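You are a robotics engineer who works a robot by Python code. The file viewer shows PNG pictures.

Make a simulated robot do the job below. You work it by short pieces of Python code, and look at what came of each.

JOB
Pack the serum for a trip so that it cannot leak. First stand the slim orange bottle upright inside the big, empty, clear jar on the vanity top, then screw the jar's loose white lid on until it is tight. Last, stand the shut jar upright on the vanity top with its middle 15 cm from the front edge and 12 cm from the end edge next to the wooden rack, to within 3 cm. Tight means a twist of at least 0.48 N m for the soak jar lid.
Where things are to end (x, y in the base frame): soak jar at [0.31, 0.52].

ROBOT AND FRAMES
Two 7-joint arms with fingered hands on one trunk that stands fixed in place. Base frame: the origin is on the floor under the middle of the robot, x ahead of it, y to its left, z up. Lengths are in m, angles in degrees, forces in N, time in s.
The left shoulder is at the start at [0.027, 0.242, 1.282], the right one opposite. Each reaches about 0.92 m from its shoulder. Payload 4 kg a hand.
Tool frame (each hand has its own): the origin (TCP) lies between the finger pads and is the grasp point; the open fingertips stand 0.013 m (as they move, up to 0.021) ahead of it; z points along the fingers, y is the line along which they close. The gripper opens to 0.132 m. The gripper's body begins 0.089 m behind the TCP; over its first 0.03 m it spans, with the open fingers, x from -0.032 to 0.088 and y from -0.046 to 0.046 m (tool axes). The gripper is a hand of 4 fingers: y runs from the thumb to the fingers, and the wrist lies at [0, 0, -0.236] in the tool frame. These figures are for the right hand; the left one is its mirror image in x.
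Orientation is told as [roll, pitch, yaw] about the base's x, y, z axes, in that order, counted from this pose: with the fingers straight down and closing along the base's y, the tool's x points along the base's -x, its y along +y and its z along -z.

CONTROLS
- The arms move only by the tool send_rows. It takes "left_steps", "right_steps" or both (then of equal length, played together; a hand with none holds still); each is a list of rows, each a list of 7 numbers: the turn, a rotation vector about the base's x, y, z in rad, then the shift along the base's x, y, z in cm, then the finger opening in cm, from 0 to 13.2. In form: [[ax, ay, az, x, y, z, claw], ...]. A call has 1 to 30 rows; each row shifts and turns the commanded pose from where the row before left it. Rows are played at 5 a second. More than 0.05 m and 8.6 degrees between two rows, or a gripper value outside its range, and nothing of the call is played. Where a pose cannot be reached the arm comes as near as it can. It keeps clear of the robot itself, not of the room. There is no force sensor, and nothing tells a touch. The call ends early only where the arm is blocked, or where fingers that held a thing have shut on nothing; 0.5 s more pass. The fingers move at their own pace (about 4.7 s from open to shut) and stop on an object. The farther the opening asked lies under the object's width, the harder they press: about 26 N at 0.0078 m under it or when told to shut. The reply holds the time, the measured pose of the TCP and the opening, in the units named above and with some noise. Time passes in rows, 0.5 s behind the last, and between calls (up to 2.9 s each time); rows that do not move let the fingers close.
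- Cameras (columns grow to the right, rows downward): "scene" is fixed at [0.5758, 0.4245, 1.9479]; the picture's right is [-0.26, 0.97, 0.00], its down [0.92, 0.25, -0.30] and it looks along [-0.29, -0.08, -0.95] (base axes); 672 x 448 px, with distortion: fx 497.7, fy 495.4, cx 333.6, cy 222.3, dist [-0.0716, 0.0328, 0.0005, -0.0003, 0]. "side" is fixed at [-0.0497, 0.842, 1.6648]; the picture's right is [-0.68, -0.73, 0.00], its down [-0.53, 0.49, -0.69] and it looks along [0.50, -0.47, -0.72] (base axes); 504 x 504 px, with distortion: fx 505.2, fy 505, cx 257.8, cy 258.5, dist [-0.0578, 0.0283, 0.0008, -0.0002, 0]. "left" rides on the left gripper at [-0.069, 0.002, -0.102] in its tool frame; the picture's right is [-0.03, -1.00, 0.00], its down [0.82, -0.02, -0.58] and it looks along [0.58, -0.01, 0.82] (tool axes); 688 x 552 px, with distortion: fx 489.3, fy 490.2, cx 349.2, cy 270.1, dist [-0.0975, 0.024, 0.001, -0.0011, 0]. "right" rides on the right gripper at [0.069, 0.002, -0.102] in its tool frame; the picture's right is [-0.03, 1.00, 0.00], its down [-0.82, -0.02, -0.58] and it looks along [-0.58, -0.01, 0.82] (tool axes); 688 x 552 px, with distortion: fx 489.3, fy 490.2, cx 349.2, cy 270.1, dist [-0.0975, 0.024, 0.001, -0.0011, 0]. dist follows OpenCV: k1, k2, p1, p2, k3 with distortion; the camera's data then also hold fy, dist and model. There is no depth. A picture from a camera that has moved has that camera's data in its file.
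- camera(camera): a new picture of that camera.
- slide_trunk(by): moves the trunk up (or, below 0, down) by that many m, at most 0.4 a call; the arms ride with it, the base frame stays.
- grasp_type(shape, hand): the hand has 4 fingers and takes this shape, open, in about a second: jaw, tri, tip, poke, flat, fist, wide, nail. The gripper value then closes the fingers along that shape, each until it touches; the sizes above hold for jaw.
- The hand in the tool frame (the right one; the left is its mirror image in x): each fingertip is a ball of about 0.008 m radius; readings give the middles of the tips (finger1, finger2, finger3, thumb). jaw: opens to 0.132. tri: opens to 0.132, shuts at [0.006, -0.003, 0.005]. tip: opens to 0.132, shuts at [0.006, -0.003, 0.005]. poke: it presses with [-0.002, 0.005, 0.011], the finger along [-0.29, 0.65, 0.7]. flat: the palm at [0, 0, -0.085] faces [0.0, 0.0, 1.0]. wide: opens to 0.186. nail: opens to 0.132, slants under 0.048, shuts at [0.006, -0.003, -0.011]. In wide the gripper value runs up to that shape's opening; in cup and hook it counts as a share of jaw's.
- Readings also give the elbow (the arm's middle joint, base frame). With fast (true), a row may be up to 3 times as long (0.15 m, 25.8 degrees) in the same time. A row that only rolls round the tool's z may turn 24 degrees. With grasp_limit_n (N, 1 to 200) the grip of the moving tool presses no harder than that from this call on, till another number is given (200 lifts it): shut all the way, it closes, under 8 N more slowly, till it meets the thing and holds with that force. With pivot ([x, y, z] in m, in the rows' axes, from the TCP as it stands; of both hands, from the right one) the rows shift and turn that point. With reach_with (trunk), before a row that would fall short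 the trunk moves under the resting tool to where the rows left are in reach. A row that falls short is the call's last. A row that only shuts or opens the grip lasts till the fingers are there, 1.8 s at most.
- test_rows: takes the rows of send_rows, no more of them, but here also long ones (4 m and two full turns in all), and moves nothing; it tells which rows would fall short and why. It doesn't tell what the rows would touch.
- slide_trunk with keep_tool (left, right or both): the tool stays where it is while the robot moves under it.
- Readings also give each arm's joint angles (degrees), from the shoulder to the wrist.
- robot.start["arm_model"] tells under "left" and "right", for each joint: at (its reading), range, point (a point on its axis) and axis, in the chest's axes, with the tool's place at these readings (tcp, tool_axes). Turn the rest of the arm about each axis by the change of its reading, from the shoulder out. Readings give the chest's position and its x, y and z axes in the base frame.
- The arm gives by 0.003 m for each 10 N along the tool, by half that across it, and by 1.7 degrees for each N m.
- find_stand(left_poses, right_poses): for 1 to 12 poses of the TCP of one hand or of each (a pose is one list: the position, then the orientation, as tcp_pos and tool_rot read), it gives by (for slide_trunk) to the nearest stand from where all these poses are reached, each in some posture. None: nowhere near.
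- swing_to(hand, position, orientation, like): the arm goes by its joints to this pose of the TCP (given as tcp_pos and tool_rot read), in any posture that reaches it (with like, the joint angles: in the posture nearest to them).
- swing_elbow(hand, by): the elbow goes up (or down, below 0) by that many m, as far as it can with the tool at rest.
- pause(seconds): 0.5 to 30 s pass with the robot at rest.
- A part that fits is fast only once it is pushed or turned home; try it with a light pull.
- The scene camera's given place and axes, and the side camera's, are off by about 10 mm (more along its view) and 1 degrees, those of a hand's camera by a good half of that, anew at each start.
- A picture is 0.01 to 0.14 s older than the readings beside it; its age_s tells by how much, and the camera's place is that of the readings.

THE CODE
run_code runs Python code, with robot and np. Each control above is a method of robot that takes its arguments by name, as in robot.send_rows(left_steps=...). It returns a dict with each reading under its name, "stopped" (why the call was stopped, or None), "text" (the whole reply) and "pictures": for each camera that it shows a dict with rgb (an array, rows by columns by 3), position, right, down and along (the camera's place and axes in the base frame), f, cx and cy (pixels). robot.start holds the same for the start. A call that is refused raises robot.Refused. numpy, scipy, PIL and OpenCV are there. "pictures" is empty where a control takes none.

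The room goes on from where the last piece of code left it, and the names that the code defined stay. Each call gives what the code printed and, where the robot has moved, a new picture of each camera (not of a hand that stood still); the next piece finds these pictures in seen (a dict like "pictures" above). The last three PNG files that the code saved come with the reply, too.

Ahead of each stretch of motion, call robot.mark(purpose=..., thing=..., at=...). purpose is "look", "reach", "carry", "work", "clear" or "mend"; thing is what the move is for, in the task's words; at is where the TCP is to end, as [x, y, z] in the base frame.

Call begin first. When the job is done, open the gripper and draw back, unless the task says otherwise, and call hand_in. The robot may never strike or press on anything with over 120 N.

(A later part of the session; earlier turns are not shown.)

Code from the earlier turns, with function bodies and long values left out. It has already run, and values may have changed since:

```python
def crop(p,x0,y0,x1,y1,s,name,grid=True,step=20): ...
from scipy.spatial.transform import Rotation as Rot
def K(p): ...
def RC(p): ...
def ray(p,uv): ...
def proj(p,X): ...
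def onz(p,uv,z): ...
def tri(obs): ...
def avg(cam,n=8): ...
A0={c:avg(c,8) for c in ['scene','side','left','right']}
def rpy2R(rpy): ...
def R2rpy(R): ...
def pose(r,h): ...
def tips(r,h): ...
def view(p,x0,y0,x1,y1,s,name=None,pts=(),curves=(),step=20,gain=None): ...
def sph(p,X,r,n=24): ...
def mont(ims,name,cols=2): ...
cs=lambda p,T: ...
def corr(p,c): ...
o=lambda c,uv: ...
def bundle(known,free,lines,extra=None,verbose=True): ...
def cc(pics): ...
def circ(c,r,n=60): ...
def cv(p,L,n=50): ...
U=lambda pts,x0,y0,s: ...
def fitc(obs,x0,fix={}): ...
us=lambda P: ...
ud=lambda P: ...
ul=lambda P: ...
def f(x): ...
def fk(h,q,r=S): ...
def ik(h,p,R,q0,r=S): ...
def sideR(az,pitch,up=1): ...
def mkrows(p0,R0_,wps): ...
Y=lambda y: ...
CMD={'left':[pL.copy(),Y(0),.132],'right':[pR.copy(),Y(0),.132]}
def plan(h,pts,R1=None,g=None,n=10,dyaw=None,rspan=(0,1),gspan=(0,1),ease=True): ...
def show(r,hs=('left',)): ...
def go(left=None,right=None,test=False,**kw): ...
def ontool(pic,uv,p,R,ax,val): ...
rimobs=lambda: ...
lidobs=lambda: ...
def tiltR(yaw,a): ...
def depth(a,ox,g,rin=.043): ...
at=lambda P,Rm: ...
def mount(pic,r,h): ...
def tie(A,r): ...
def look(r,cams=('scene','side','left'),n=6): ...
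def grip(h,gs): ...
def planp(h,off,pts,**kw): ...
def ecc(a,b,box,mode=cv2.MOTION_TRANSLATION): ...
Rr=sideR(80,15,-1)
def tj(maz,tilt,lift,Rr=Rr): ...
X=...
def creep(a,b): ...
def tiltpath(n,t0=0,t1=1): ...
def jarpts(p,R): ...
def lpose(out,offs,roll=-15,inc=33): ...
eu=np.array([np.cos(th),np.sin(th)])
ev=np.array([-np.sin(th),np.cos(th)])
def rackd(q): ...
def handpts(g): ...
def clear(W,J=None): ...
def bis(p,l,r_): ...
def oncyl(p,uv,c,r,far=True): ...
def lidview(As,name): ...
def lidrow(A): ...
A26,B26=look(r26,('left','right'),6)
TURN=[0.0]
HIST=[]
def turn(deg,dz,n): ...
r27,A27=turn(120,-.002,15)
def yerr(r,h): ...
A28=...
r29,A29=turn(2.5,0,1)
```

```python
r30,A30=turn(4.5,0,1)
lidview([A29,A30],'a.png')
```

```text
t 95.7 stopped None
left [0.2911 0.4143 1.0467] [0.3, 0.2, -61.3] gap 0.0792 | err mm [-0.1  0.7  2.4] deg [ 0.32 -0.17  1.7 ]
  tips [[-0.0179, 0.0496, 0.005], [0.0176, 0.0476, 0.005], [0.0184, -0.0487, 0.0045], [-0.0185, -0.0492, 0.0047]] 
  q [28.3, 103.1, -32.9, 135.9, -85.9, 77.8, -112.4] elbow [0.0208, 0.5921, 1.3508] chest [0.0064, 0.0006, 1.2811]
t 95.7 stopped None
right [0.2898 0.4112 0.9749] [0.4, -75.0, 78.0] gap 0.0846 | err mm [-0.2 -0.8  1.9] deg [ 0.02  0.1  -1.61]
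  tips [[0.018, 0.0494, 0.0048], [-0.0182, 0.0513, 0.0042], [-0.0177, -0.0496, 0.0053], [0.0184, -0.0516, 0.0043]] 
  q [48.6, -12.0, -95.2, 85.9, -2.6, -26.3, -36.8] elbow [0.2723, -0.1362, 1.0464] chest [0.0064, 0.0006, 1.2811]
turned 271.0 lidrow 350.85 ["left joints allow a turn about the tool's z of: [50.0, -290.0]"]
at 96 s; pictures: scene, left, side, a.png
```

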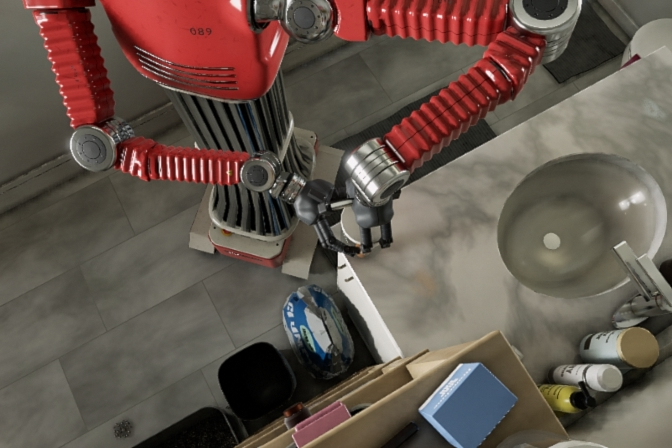

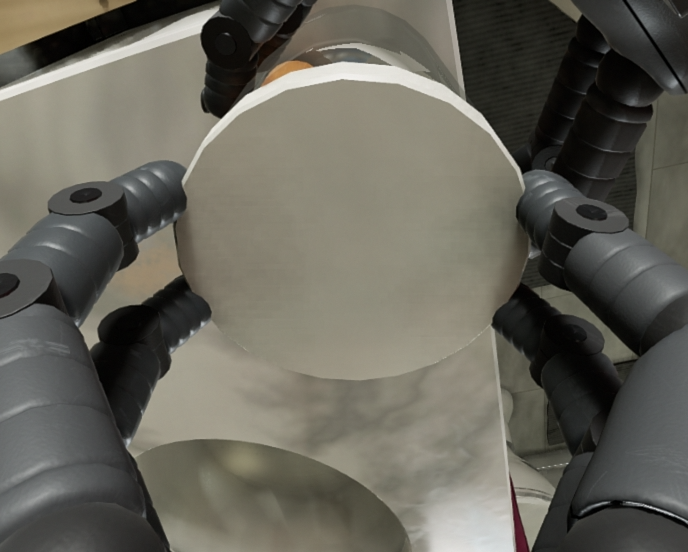

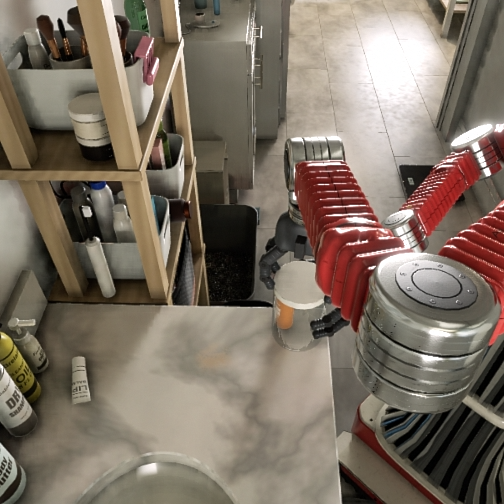

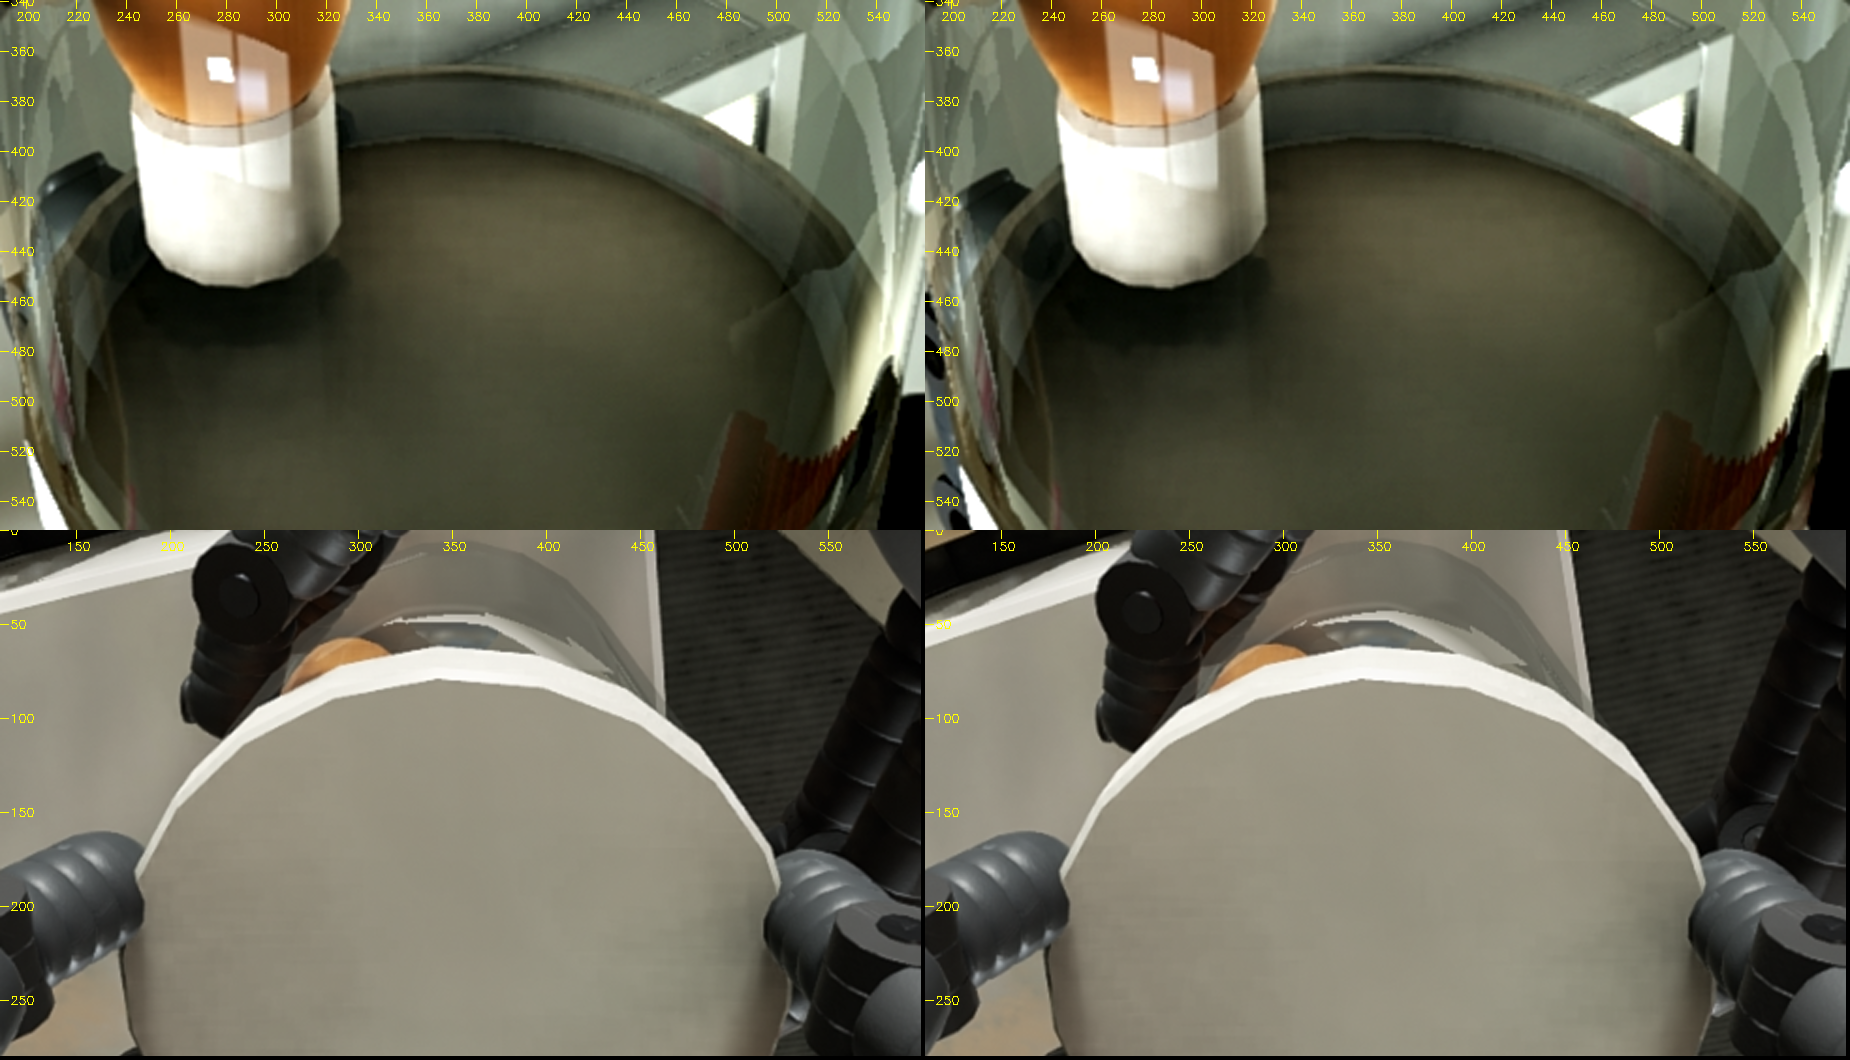

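```python
pb=CMD['right'][0]-Rr[:,2]*.13+[.012,0,0]
robot.mark(purpose='clear',thing='clear jar',at=pb.tolist())
r=go(right=grip('right',[.118])); show(r)
if r['right_finger_gap']>.108:
    W=plan('right',[CMD['right'][0]-Rr[:,2]*.06,pb],g=.13,gspan=(0,.4),n=9)
    if go(right=W,test=True):
        r31=go(right=W); show(r31)
        A31,B31=look(r31,('left','right'),6)
        view(A31['right'],200,0,540,400,3,'a.png',step=50)
```

```text
t 97.6 stopped None
right [0.2899 0.4113 0.9748] [0.3, -75.1, 79.7] gap 0.118 | err mm [-0.1 -0.7  1.8] deg [ 0.11  0.06 -0.01]
  tips [[0.0182, 0.0677, 0.0045], [-0.0179, 0.0681, 0.006], [-0.0185, -0.0664, 0.0049], [0.0182, -0.0664, 0.0047]] 
  q [49.9, -11.8, -95.9, 85.4, -1.2, -24.5, -36.9] elbow [0.2782, -0.1418, 1.0548] chest [0.0062, 0.0005, 1.2811]
t 97.6 stopped None
left [0.29   0.4148 1.0469] [0.2, 0.1, -62.6] gap 0.0792 | err mm [-1.2  1.2  2.6] deg [ 0.18 -0.13  0.4 ]
  tips [[-0.0179, 0.0496, 0.005], [0.0176, 0.0476, 0.005], [0.0184, -0.0487, 0.0045], [-0.0176, -0.0488, 0.0048]] 
  q [28.3, 103.1, -33.0, 135.9, -85.9, 77.8, -113.8] elbow [0.0208, 0.5921, 1.3508] chest [0.0062, 0.0005, 1.2811]
every row is in reach
right fingertips at the last pose, as now bent (base frame): [[0.212, 0.3, 0.989], [0.214, 0.31, 1.024], [0.347, 0.286, 1.024], [0.345, 0.277, 0.989]]
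t 99.9 stopped None
right [0.2795 0.2888 1.0078] [0.4, -75.1, 79.5] gap 0.1294 | err mm [-0.7  0.4  1.2] deg [ 0.12  0.08 -0.11]
  tips [[0.0174, 0.0733, 0.0053], [-0.0178, 0.0725, 0.006], [-0.0184, -0.0729, 0.005], [0.0179, -0.0731, 0.0051]] 
  q [53.0, 7.5, -95.6, 112.8, 0.1, -32.3, -37.0] elbow [0.2996, -0.2605, 1.0598] chest [0.0062, 0.0006, 1.2811]
t 99.9 stopped None
left [0.2902 0.4148 1.0469] [0.2, 0.0, -62.7] gap 0.0792 | err mm [-1.   1.2  2.6] deg [ 0.09 -0.18  0.3 ]
  tips [[-0.0179, 0.0496, 0.005], [0.0176, 0.0476, 0.005], [0.0184, -0.0487, 0.0045], [-0.0178, -0.0479, 0.0046]] 
  q [28.3, 103.1, -33.0, 135.9, -85.9, 77.8, -113.9] elbow [0.0208, 0.5921, 1.3508] chest [0.0062, 0.0006, 1.2811]
at 100 s; pictures: scene, right, side, a.png
```

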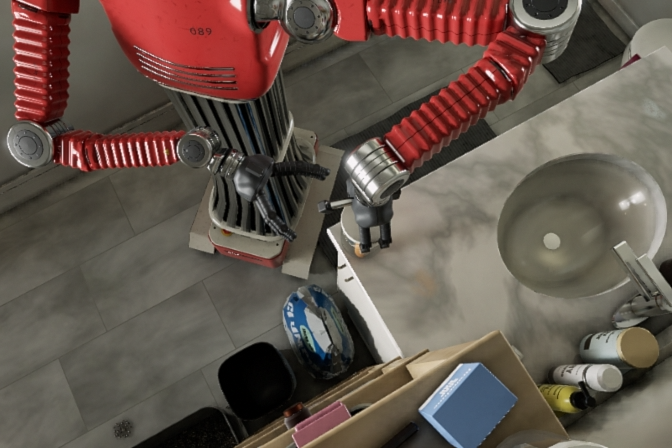

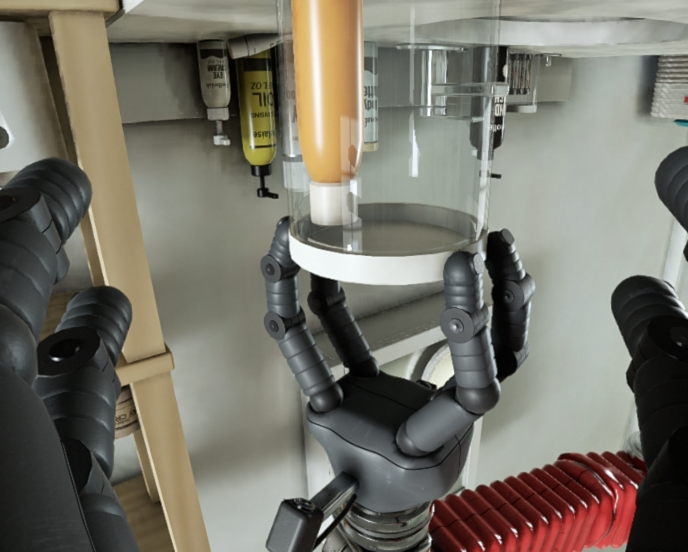

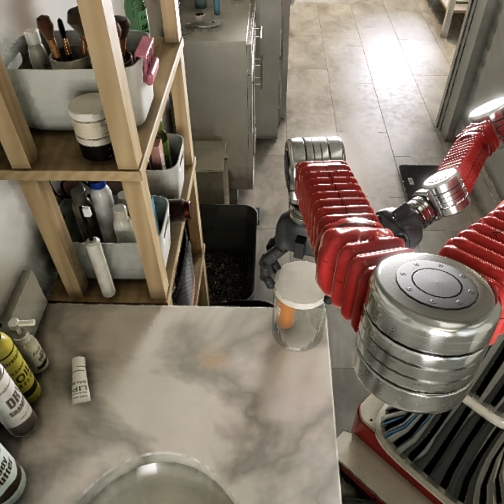

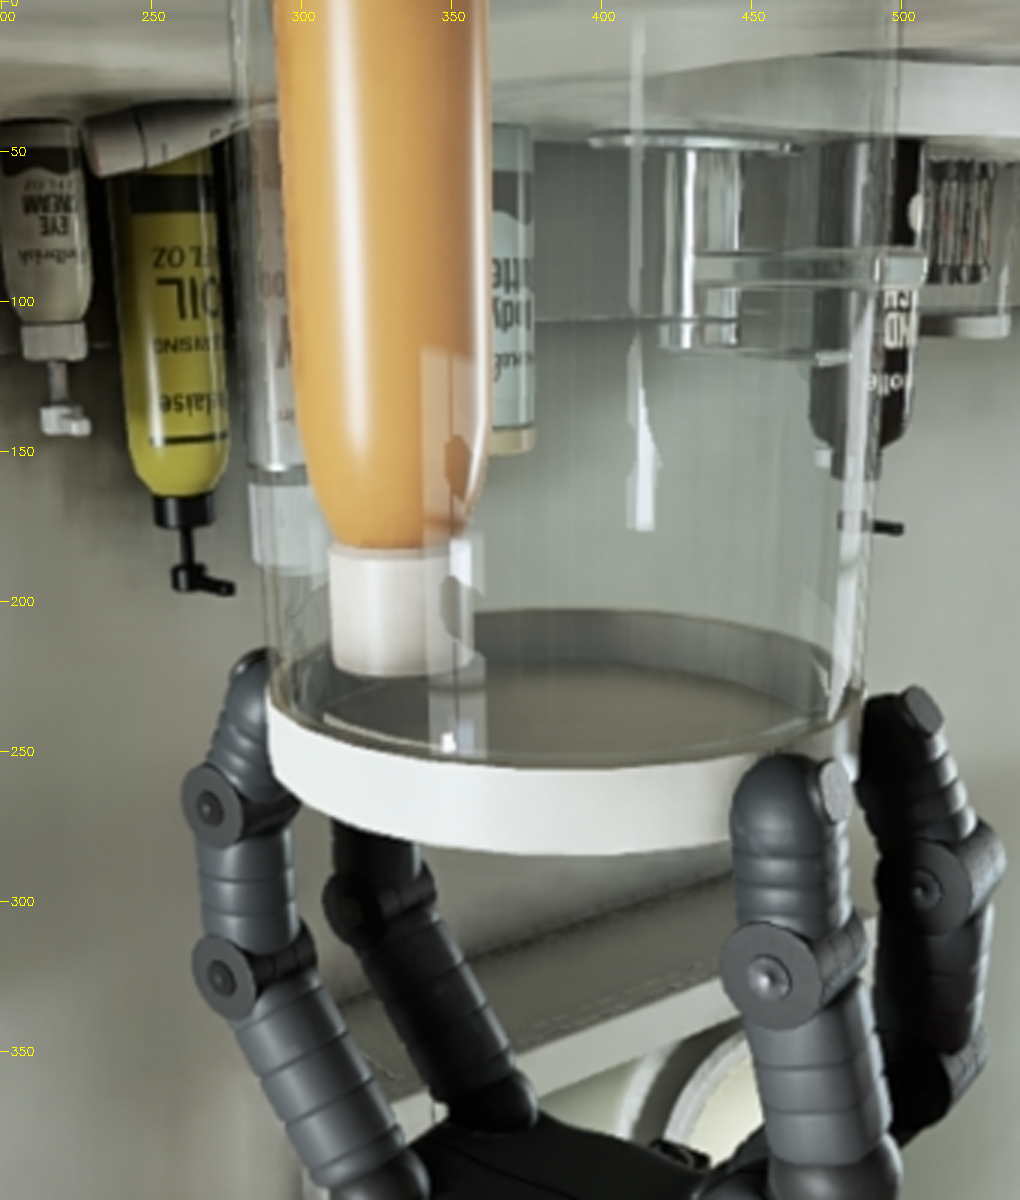

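```python
TG=np.array([.3105,.5225]); print(X['corner'][:2]+.15*eu+.12*ev)
robot.mark(purpose='carry',thing='shut jar',at=[*TG.tolist(),1.046])
p0=CMD['left'][0]; d=TG-p0[:2]
W=plan('left',[[*(p0[:2]+.01*d),1.054],[*(p0[:2]+.2*d),1.061],[*(p0[:2]+.8*d),1.061],[*(p0[:2]+.99*d),1.054],[*TG,1.0458]],n=18)
if go(W,test=True):
    r32=go(W); A32,B32=look(r32,('scene','side','left','right'),6)
    L=[([*TG,.904],.048)]
    mont([view(A32['right'],250,0,530,280,3,step=50),view(B32['side'],200,270,320,390,7,step=10,curves=cv(B32['side'],L,30))],'a.png')
    mont([view(A['left'],110,0,600,400,1.9,step=50) for A in(A31,A32)],'b.png')
```

```text
[0.3107 0.5259]
every row is in reach
left fingertips at the last pose, as now bent (base frame): [[0.362, 0.529, 1.041], [0.345, 0.561, 1.041], [0.258, 0.517, 1.041], [0.275, 0.485, 1.041]]
t 104.0 stopped None
left [0.3103 0.5227 1.0461] [0.2, 0.0, -62.7] gap 0.0792 | err mm [-0.2  0.2  0.3] deg [ 0.09 -0.18  0.3 ]
  tips [[-0.0179, 0.0496, 0.005], [0.0176, 0.0476, 0.005], [0.0184, -0.0487, 0.0045], [-0.0178, -0.0479, 0.0046]] 
  q [30.7, 109.0, -41.6, 119.4, -80.6, 72.5, -136.0] elbow [0.0017, 0.5797, 1.3776] chest [0.0064, 0.0007, 1.2811]
at 104 s; pictures: scene, left, side, a.png, b.png
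```

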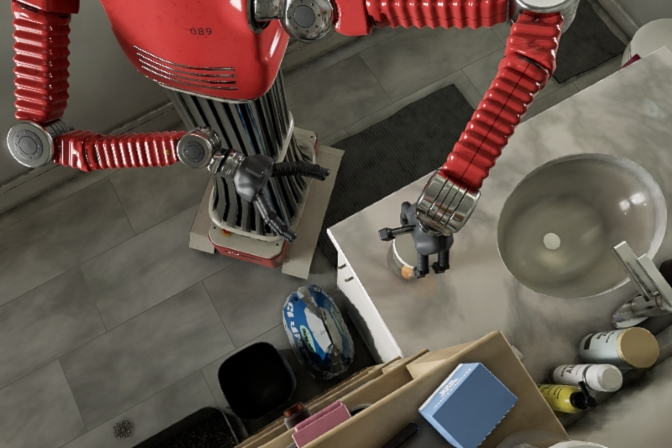

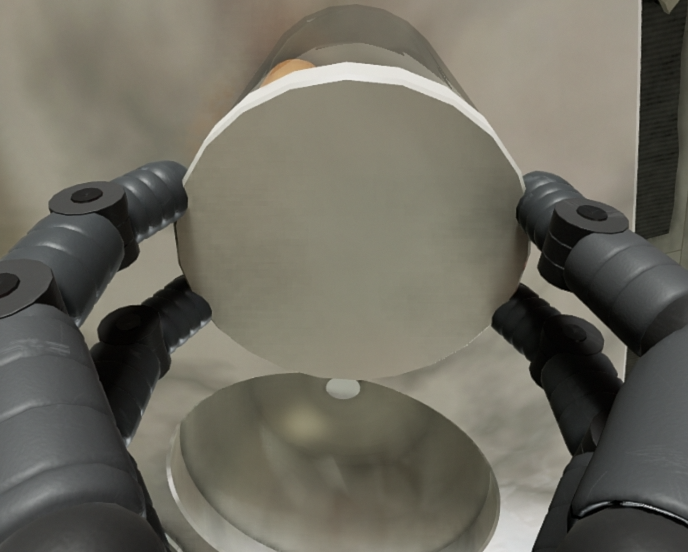

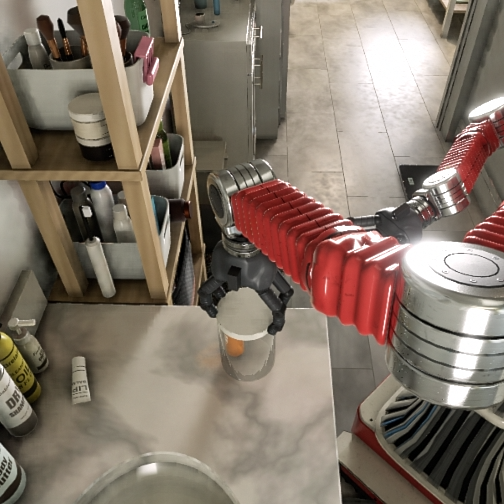

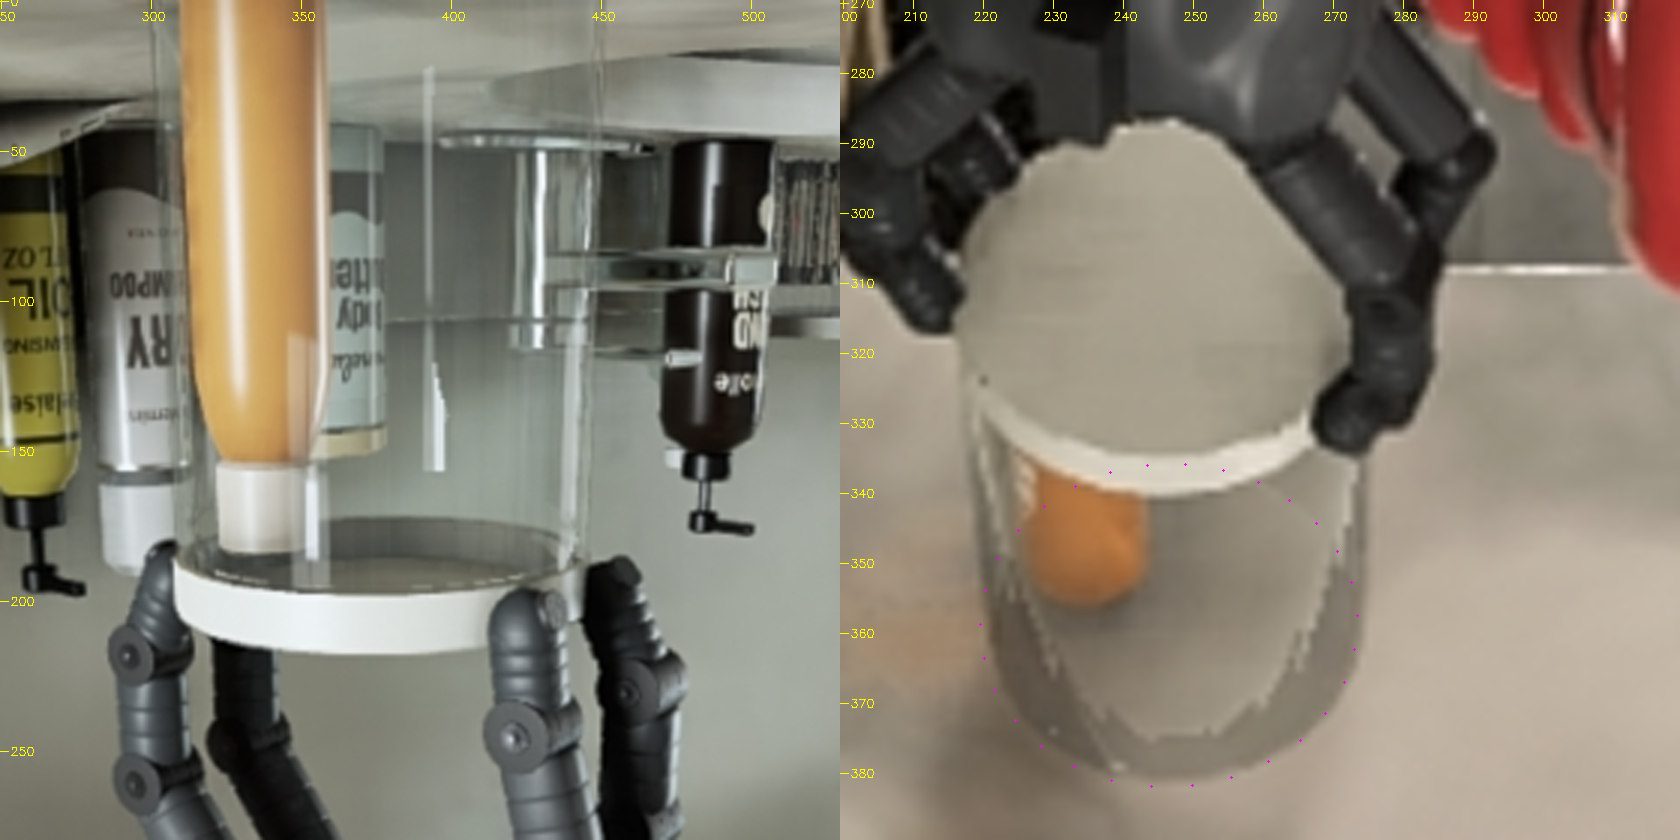

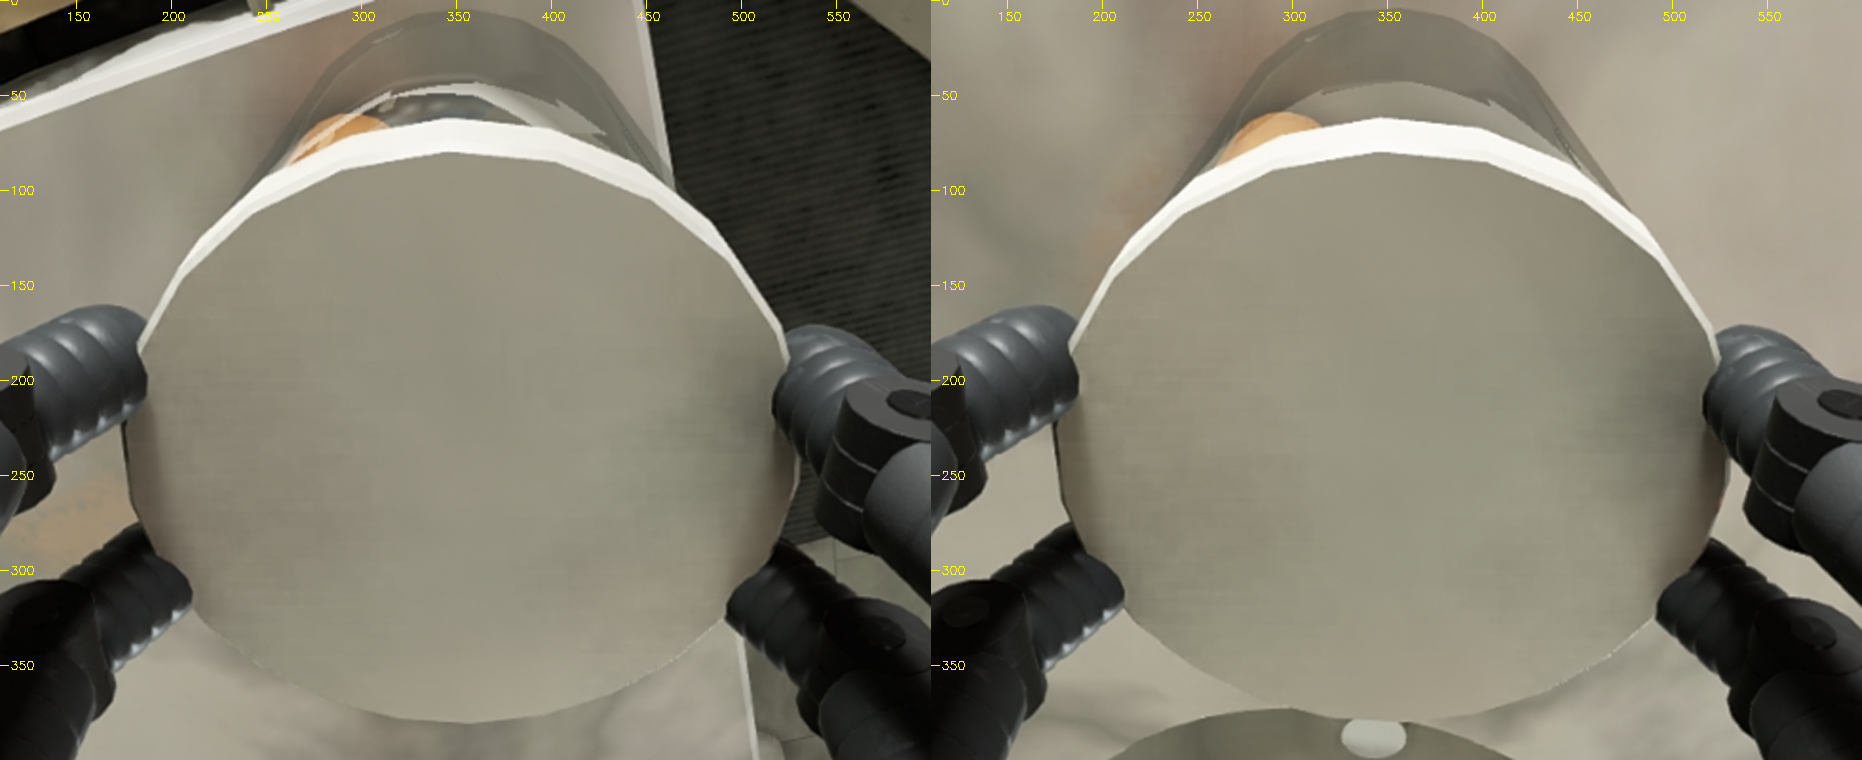

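```python
p0=CMD['left'][0].copy()
robot.mark(purpose='clear',thing='shut jar',at=(p0+[0,0,.115]).tolist())
r=go(grip('left',[.115]))
if r['left_finger_gap']>.105:
    W=plan('left',[p0+[0,0,.115]],n=9)
    if go(W,test=True): r33=go(W)
A33,B33=look(r33,('scene','side','left','right'),6)
L=[([.31,.52,.904],.048),([.31,.52,1.0415],.0486)]
mont([view(A33['right'],250,0,530,280,3,step=50),view(B33['side'],200,270,320,390,7,step=10,curves=cv(B33['side'],L,30))],'a.png')
mont([view(A[c],0,0,*A[c]['rgb'].shape[1::-1],1.4,step=100) for c in('scene','side') for A in(A0,A33)],'b.png')
print(fitc([(B33['side'],np.array([(216,311),(244,334.5),(273,312),(245,286.5)]))],[.31,.52,1.0415,.0486],{2:1.0415}))
```

```text
t 105.7 stopped None
left [0.3099 0.5225 1.0458] [0.2, 0.0, -62.7] gap 0.1122 | err mm [-0.6  0.   0. ] deg [ 0.09 -0.18  0.3 ]
  tips [[-0.0186, 0.0649, 0.0046], [0.018, 0.0643, 0.0051], [0.0179, -0.0648, 0.0056], [-0.0179, -0.0669, 0.005]] 
  q [30.7, 109.1, -41.7, 119.4, -80.6, 72.4, -136.0] elbow [0.0017, 0.5797, 1.3776] chest [0.0063, 0.0006, 1.2811]
every row is in reach
left fingertips at the last pose, as now bent (base frame): [[0.376, 0.537, 1.156], [0.36, 0.569, 1.156], [0.244, 0.51, 1.156], [0.259, 0.477, 1.156]]
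t 107.8 stopped None
left [0.31   0.5247 1.162 ] [0.2, 0.0, -62.7] gap 0.1117 | err mm [-0.5  2.2  1.2] deg [ 0.09 -0.18  0.3 ]
  tips [[-0.0186, 0.0649, 0.0046], [0.018, 0.0643, 0.0051], [0.0179, -0.0648, 0.0056], [-0.0179, -0.0669, 0.005]] 
  q [35.2, 111.3, -27.8, 115.5, -71.0, 89.1, -138.3] elbow [-0.0146, 0.5756, 1.3956] chest [0.0068, 0.0007, 1.2823]
(array([0.3135, 0.5209, 1.0415, 0.0467]), array([-1.3,  1.7, -1.3,  1. ]))
at 108 s; pictures: scene, left, side, a.png, b.png
```

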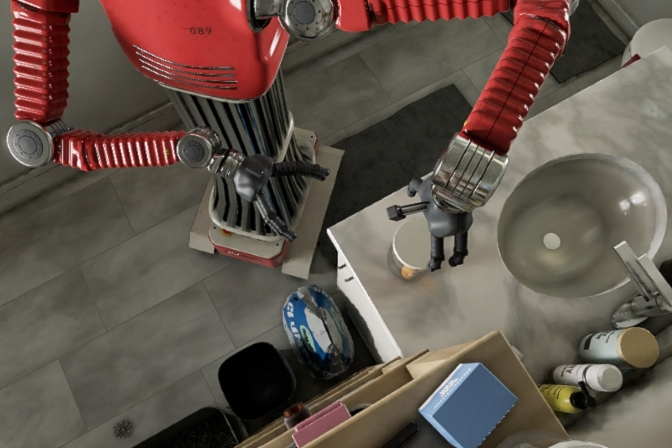

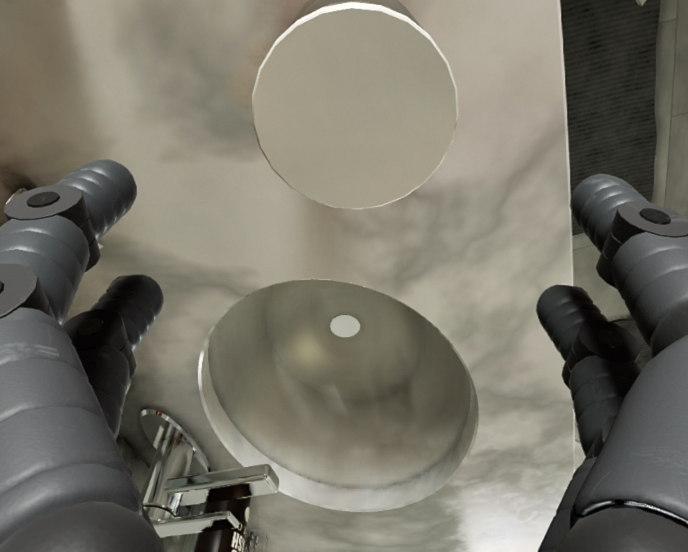

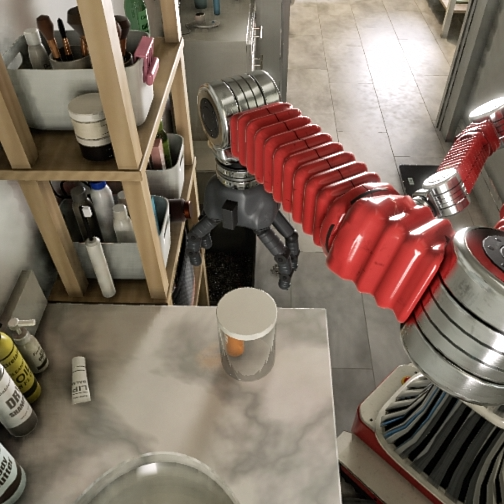

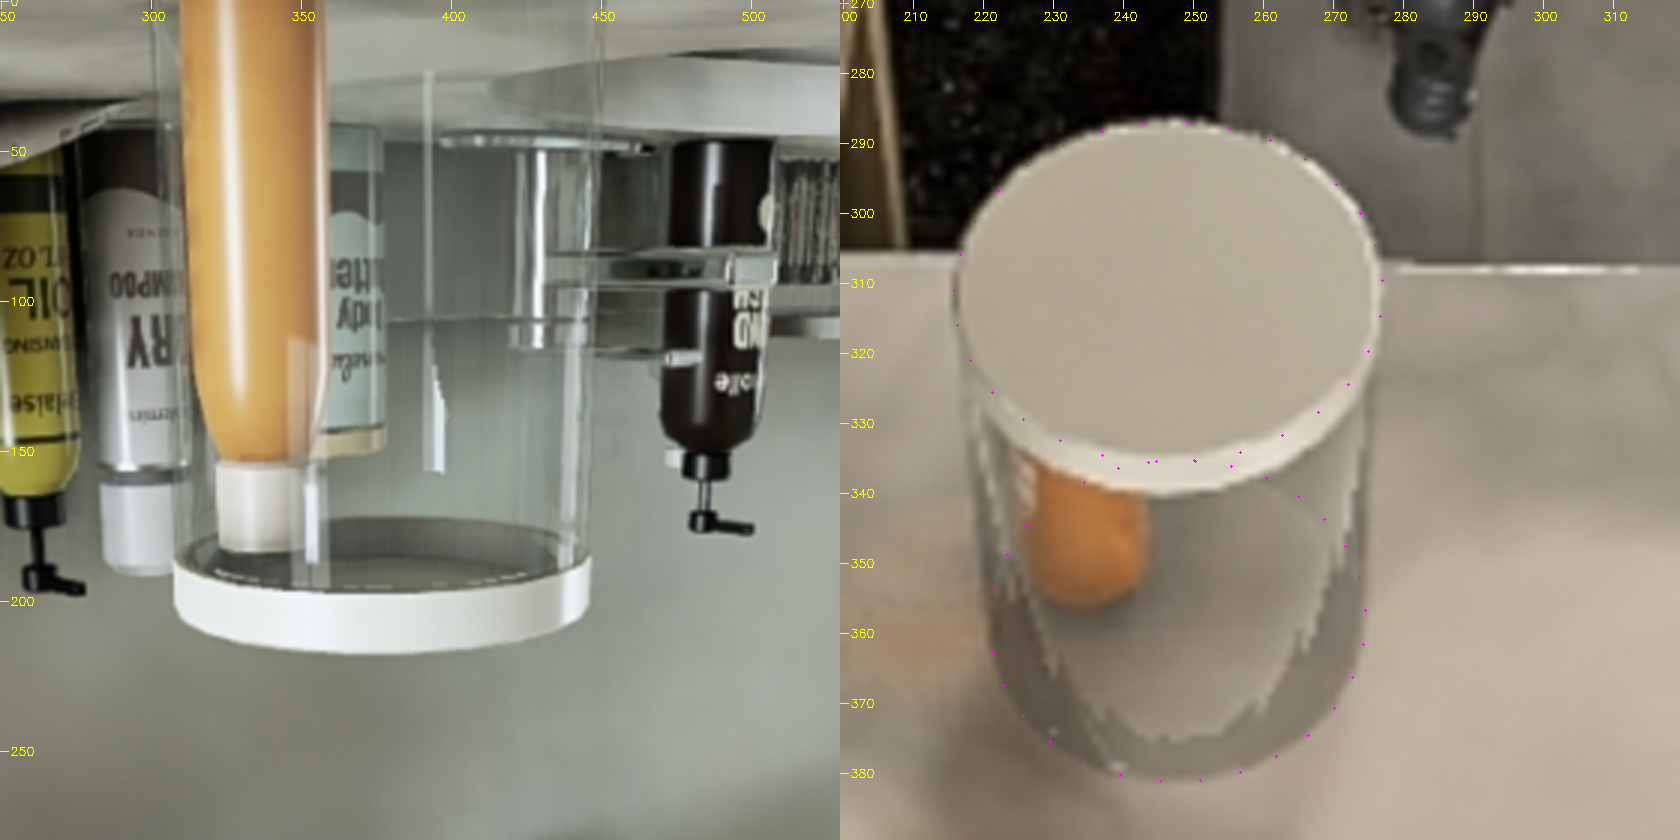

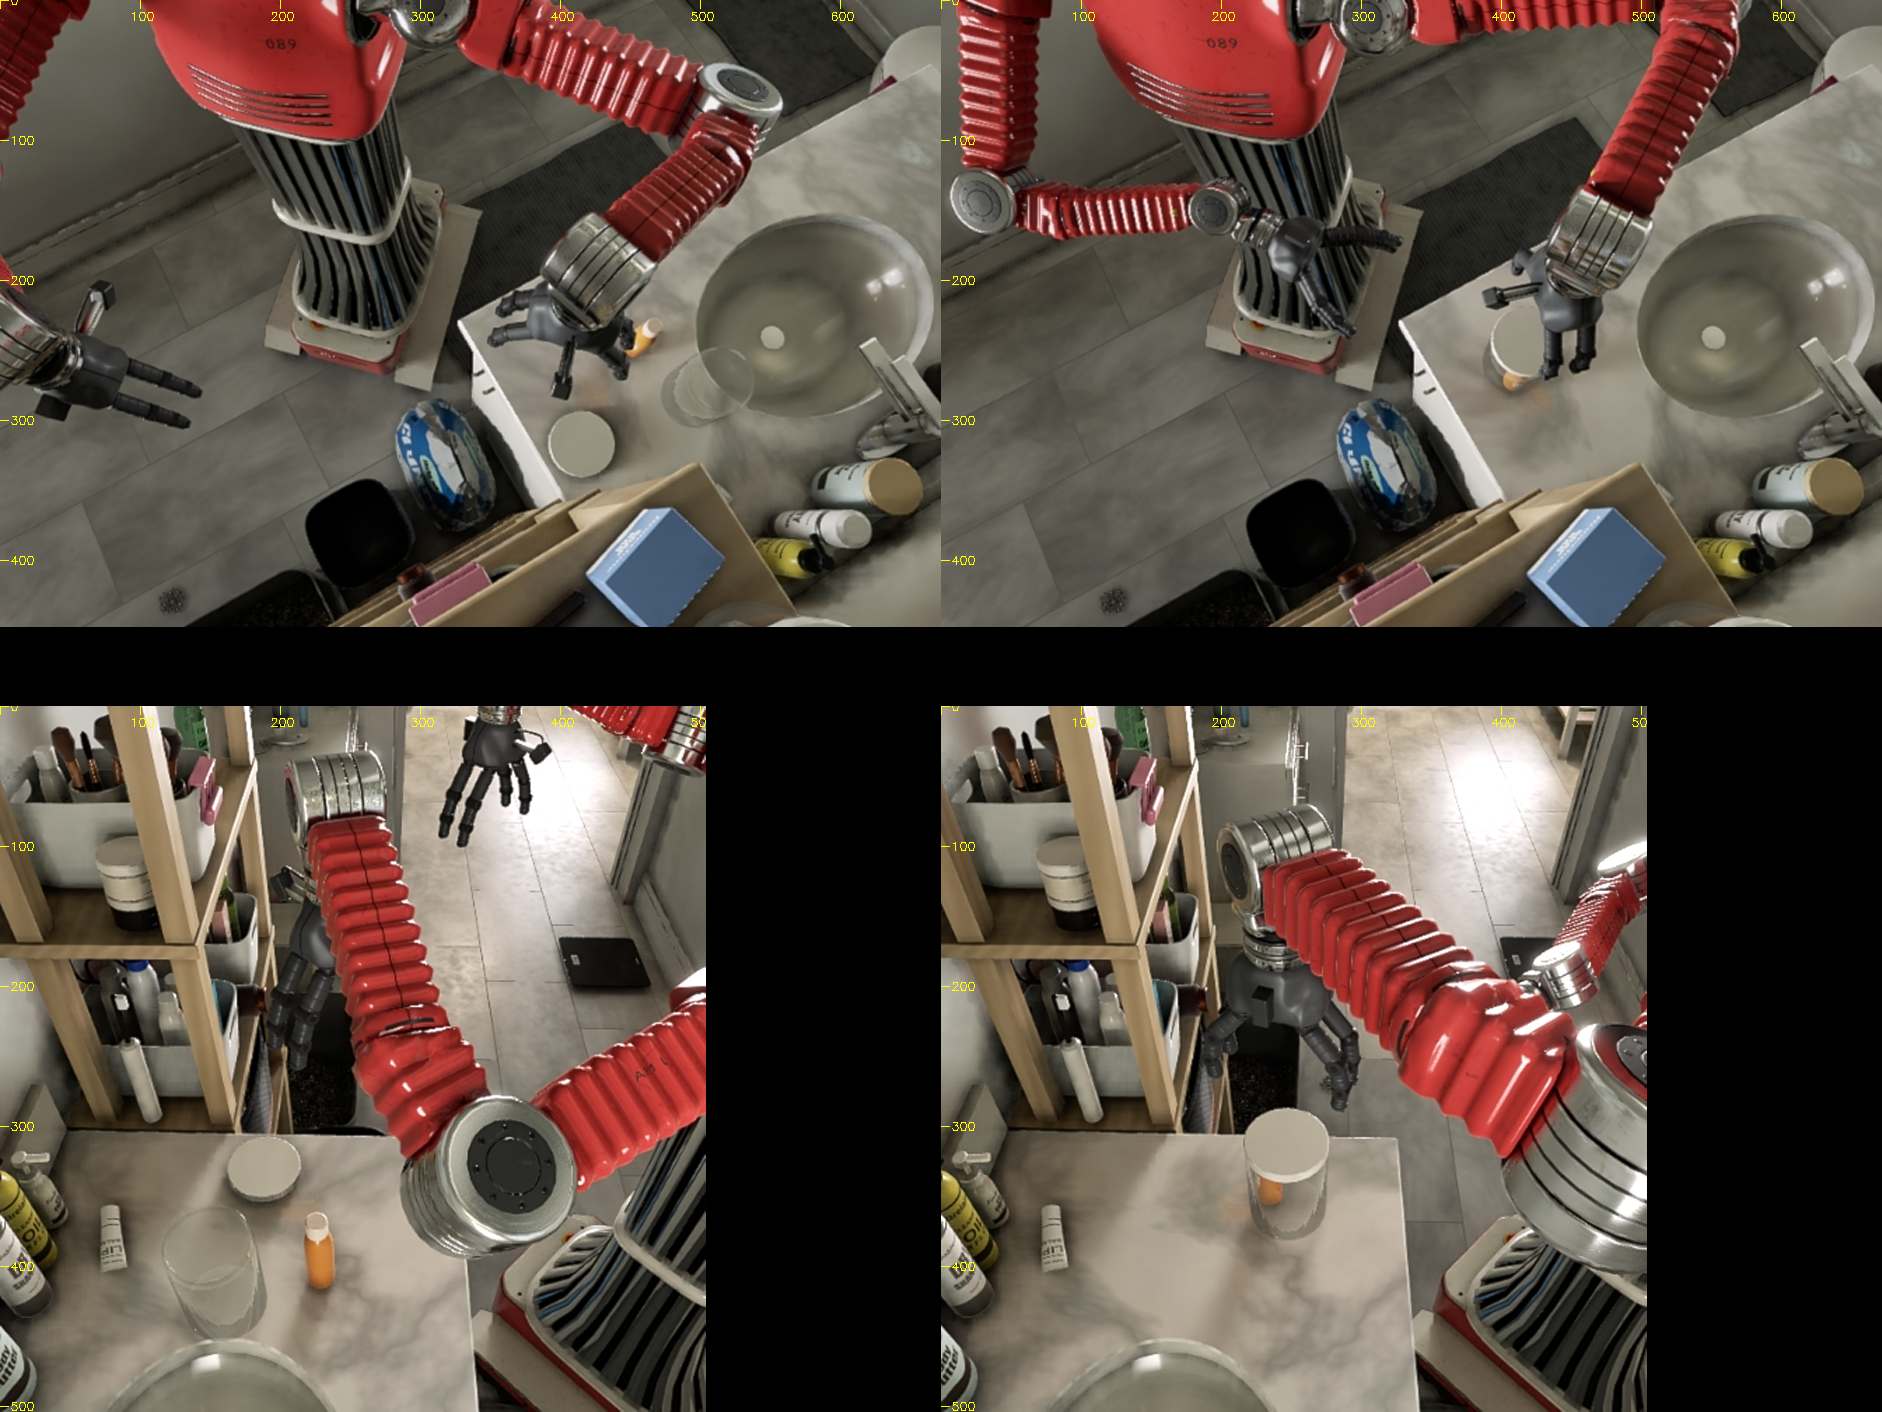

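Request:
hand_in()

```text
Handed in.
```

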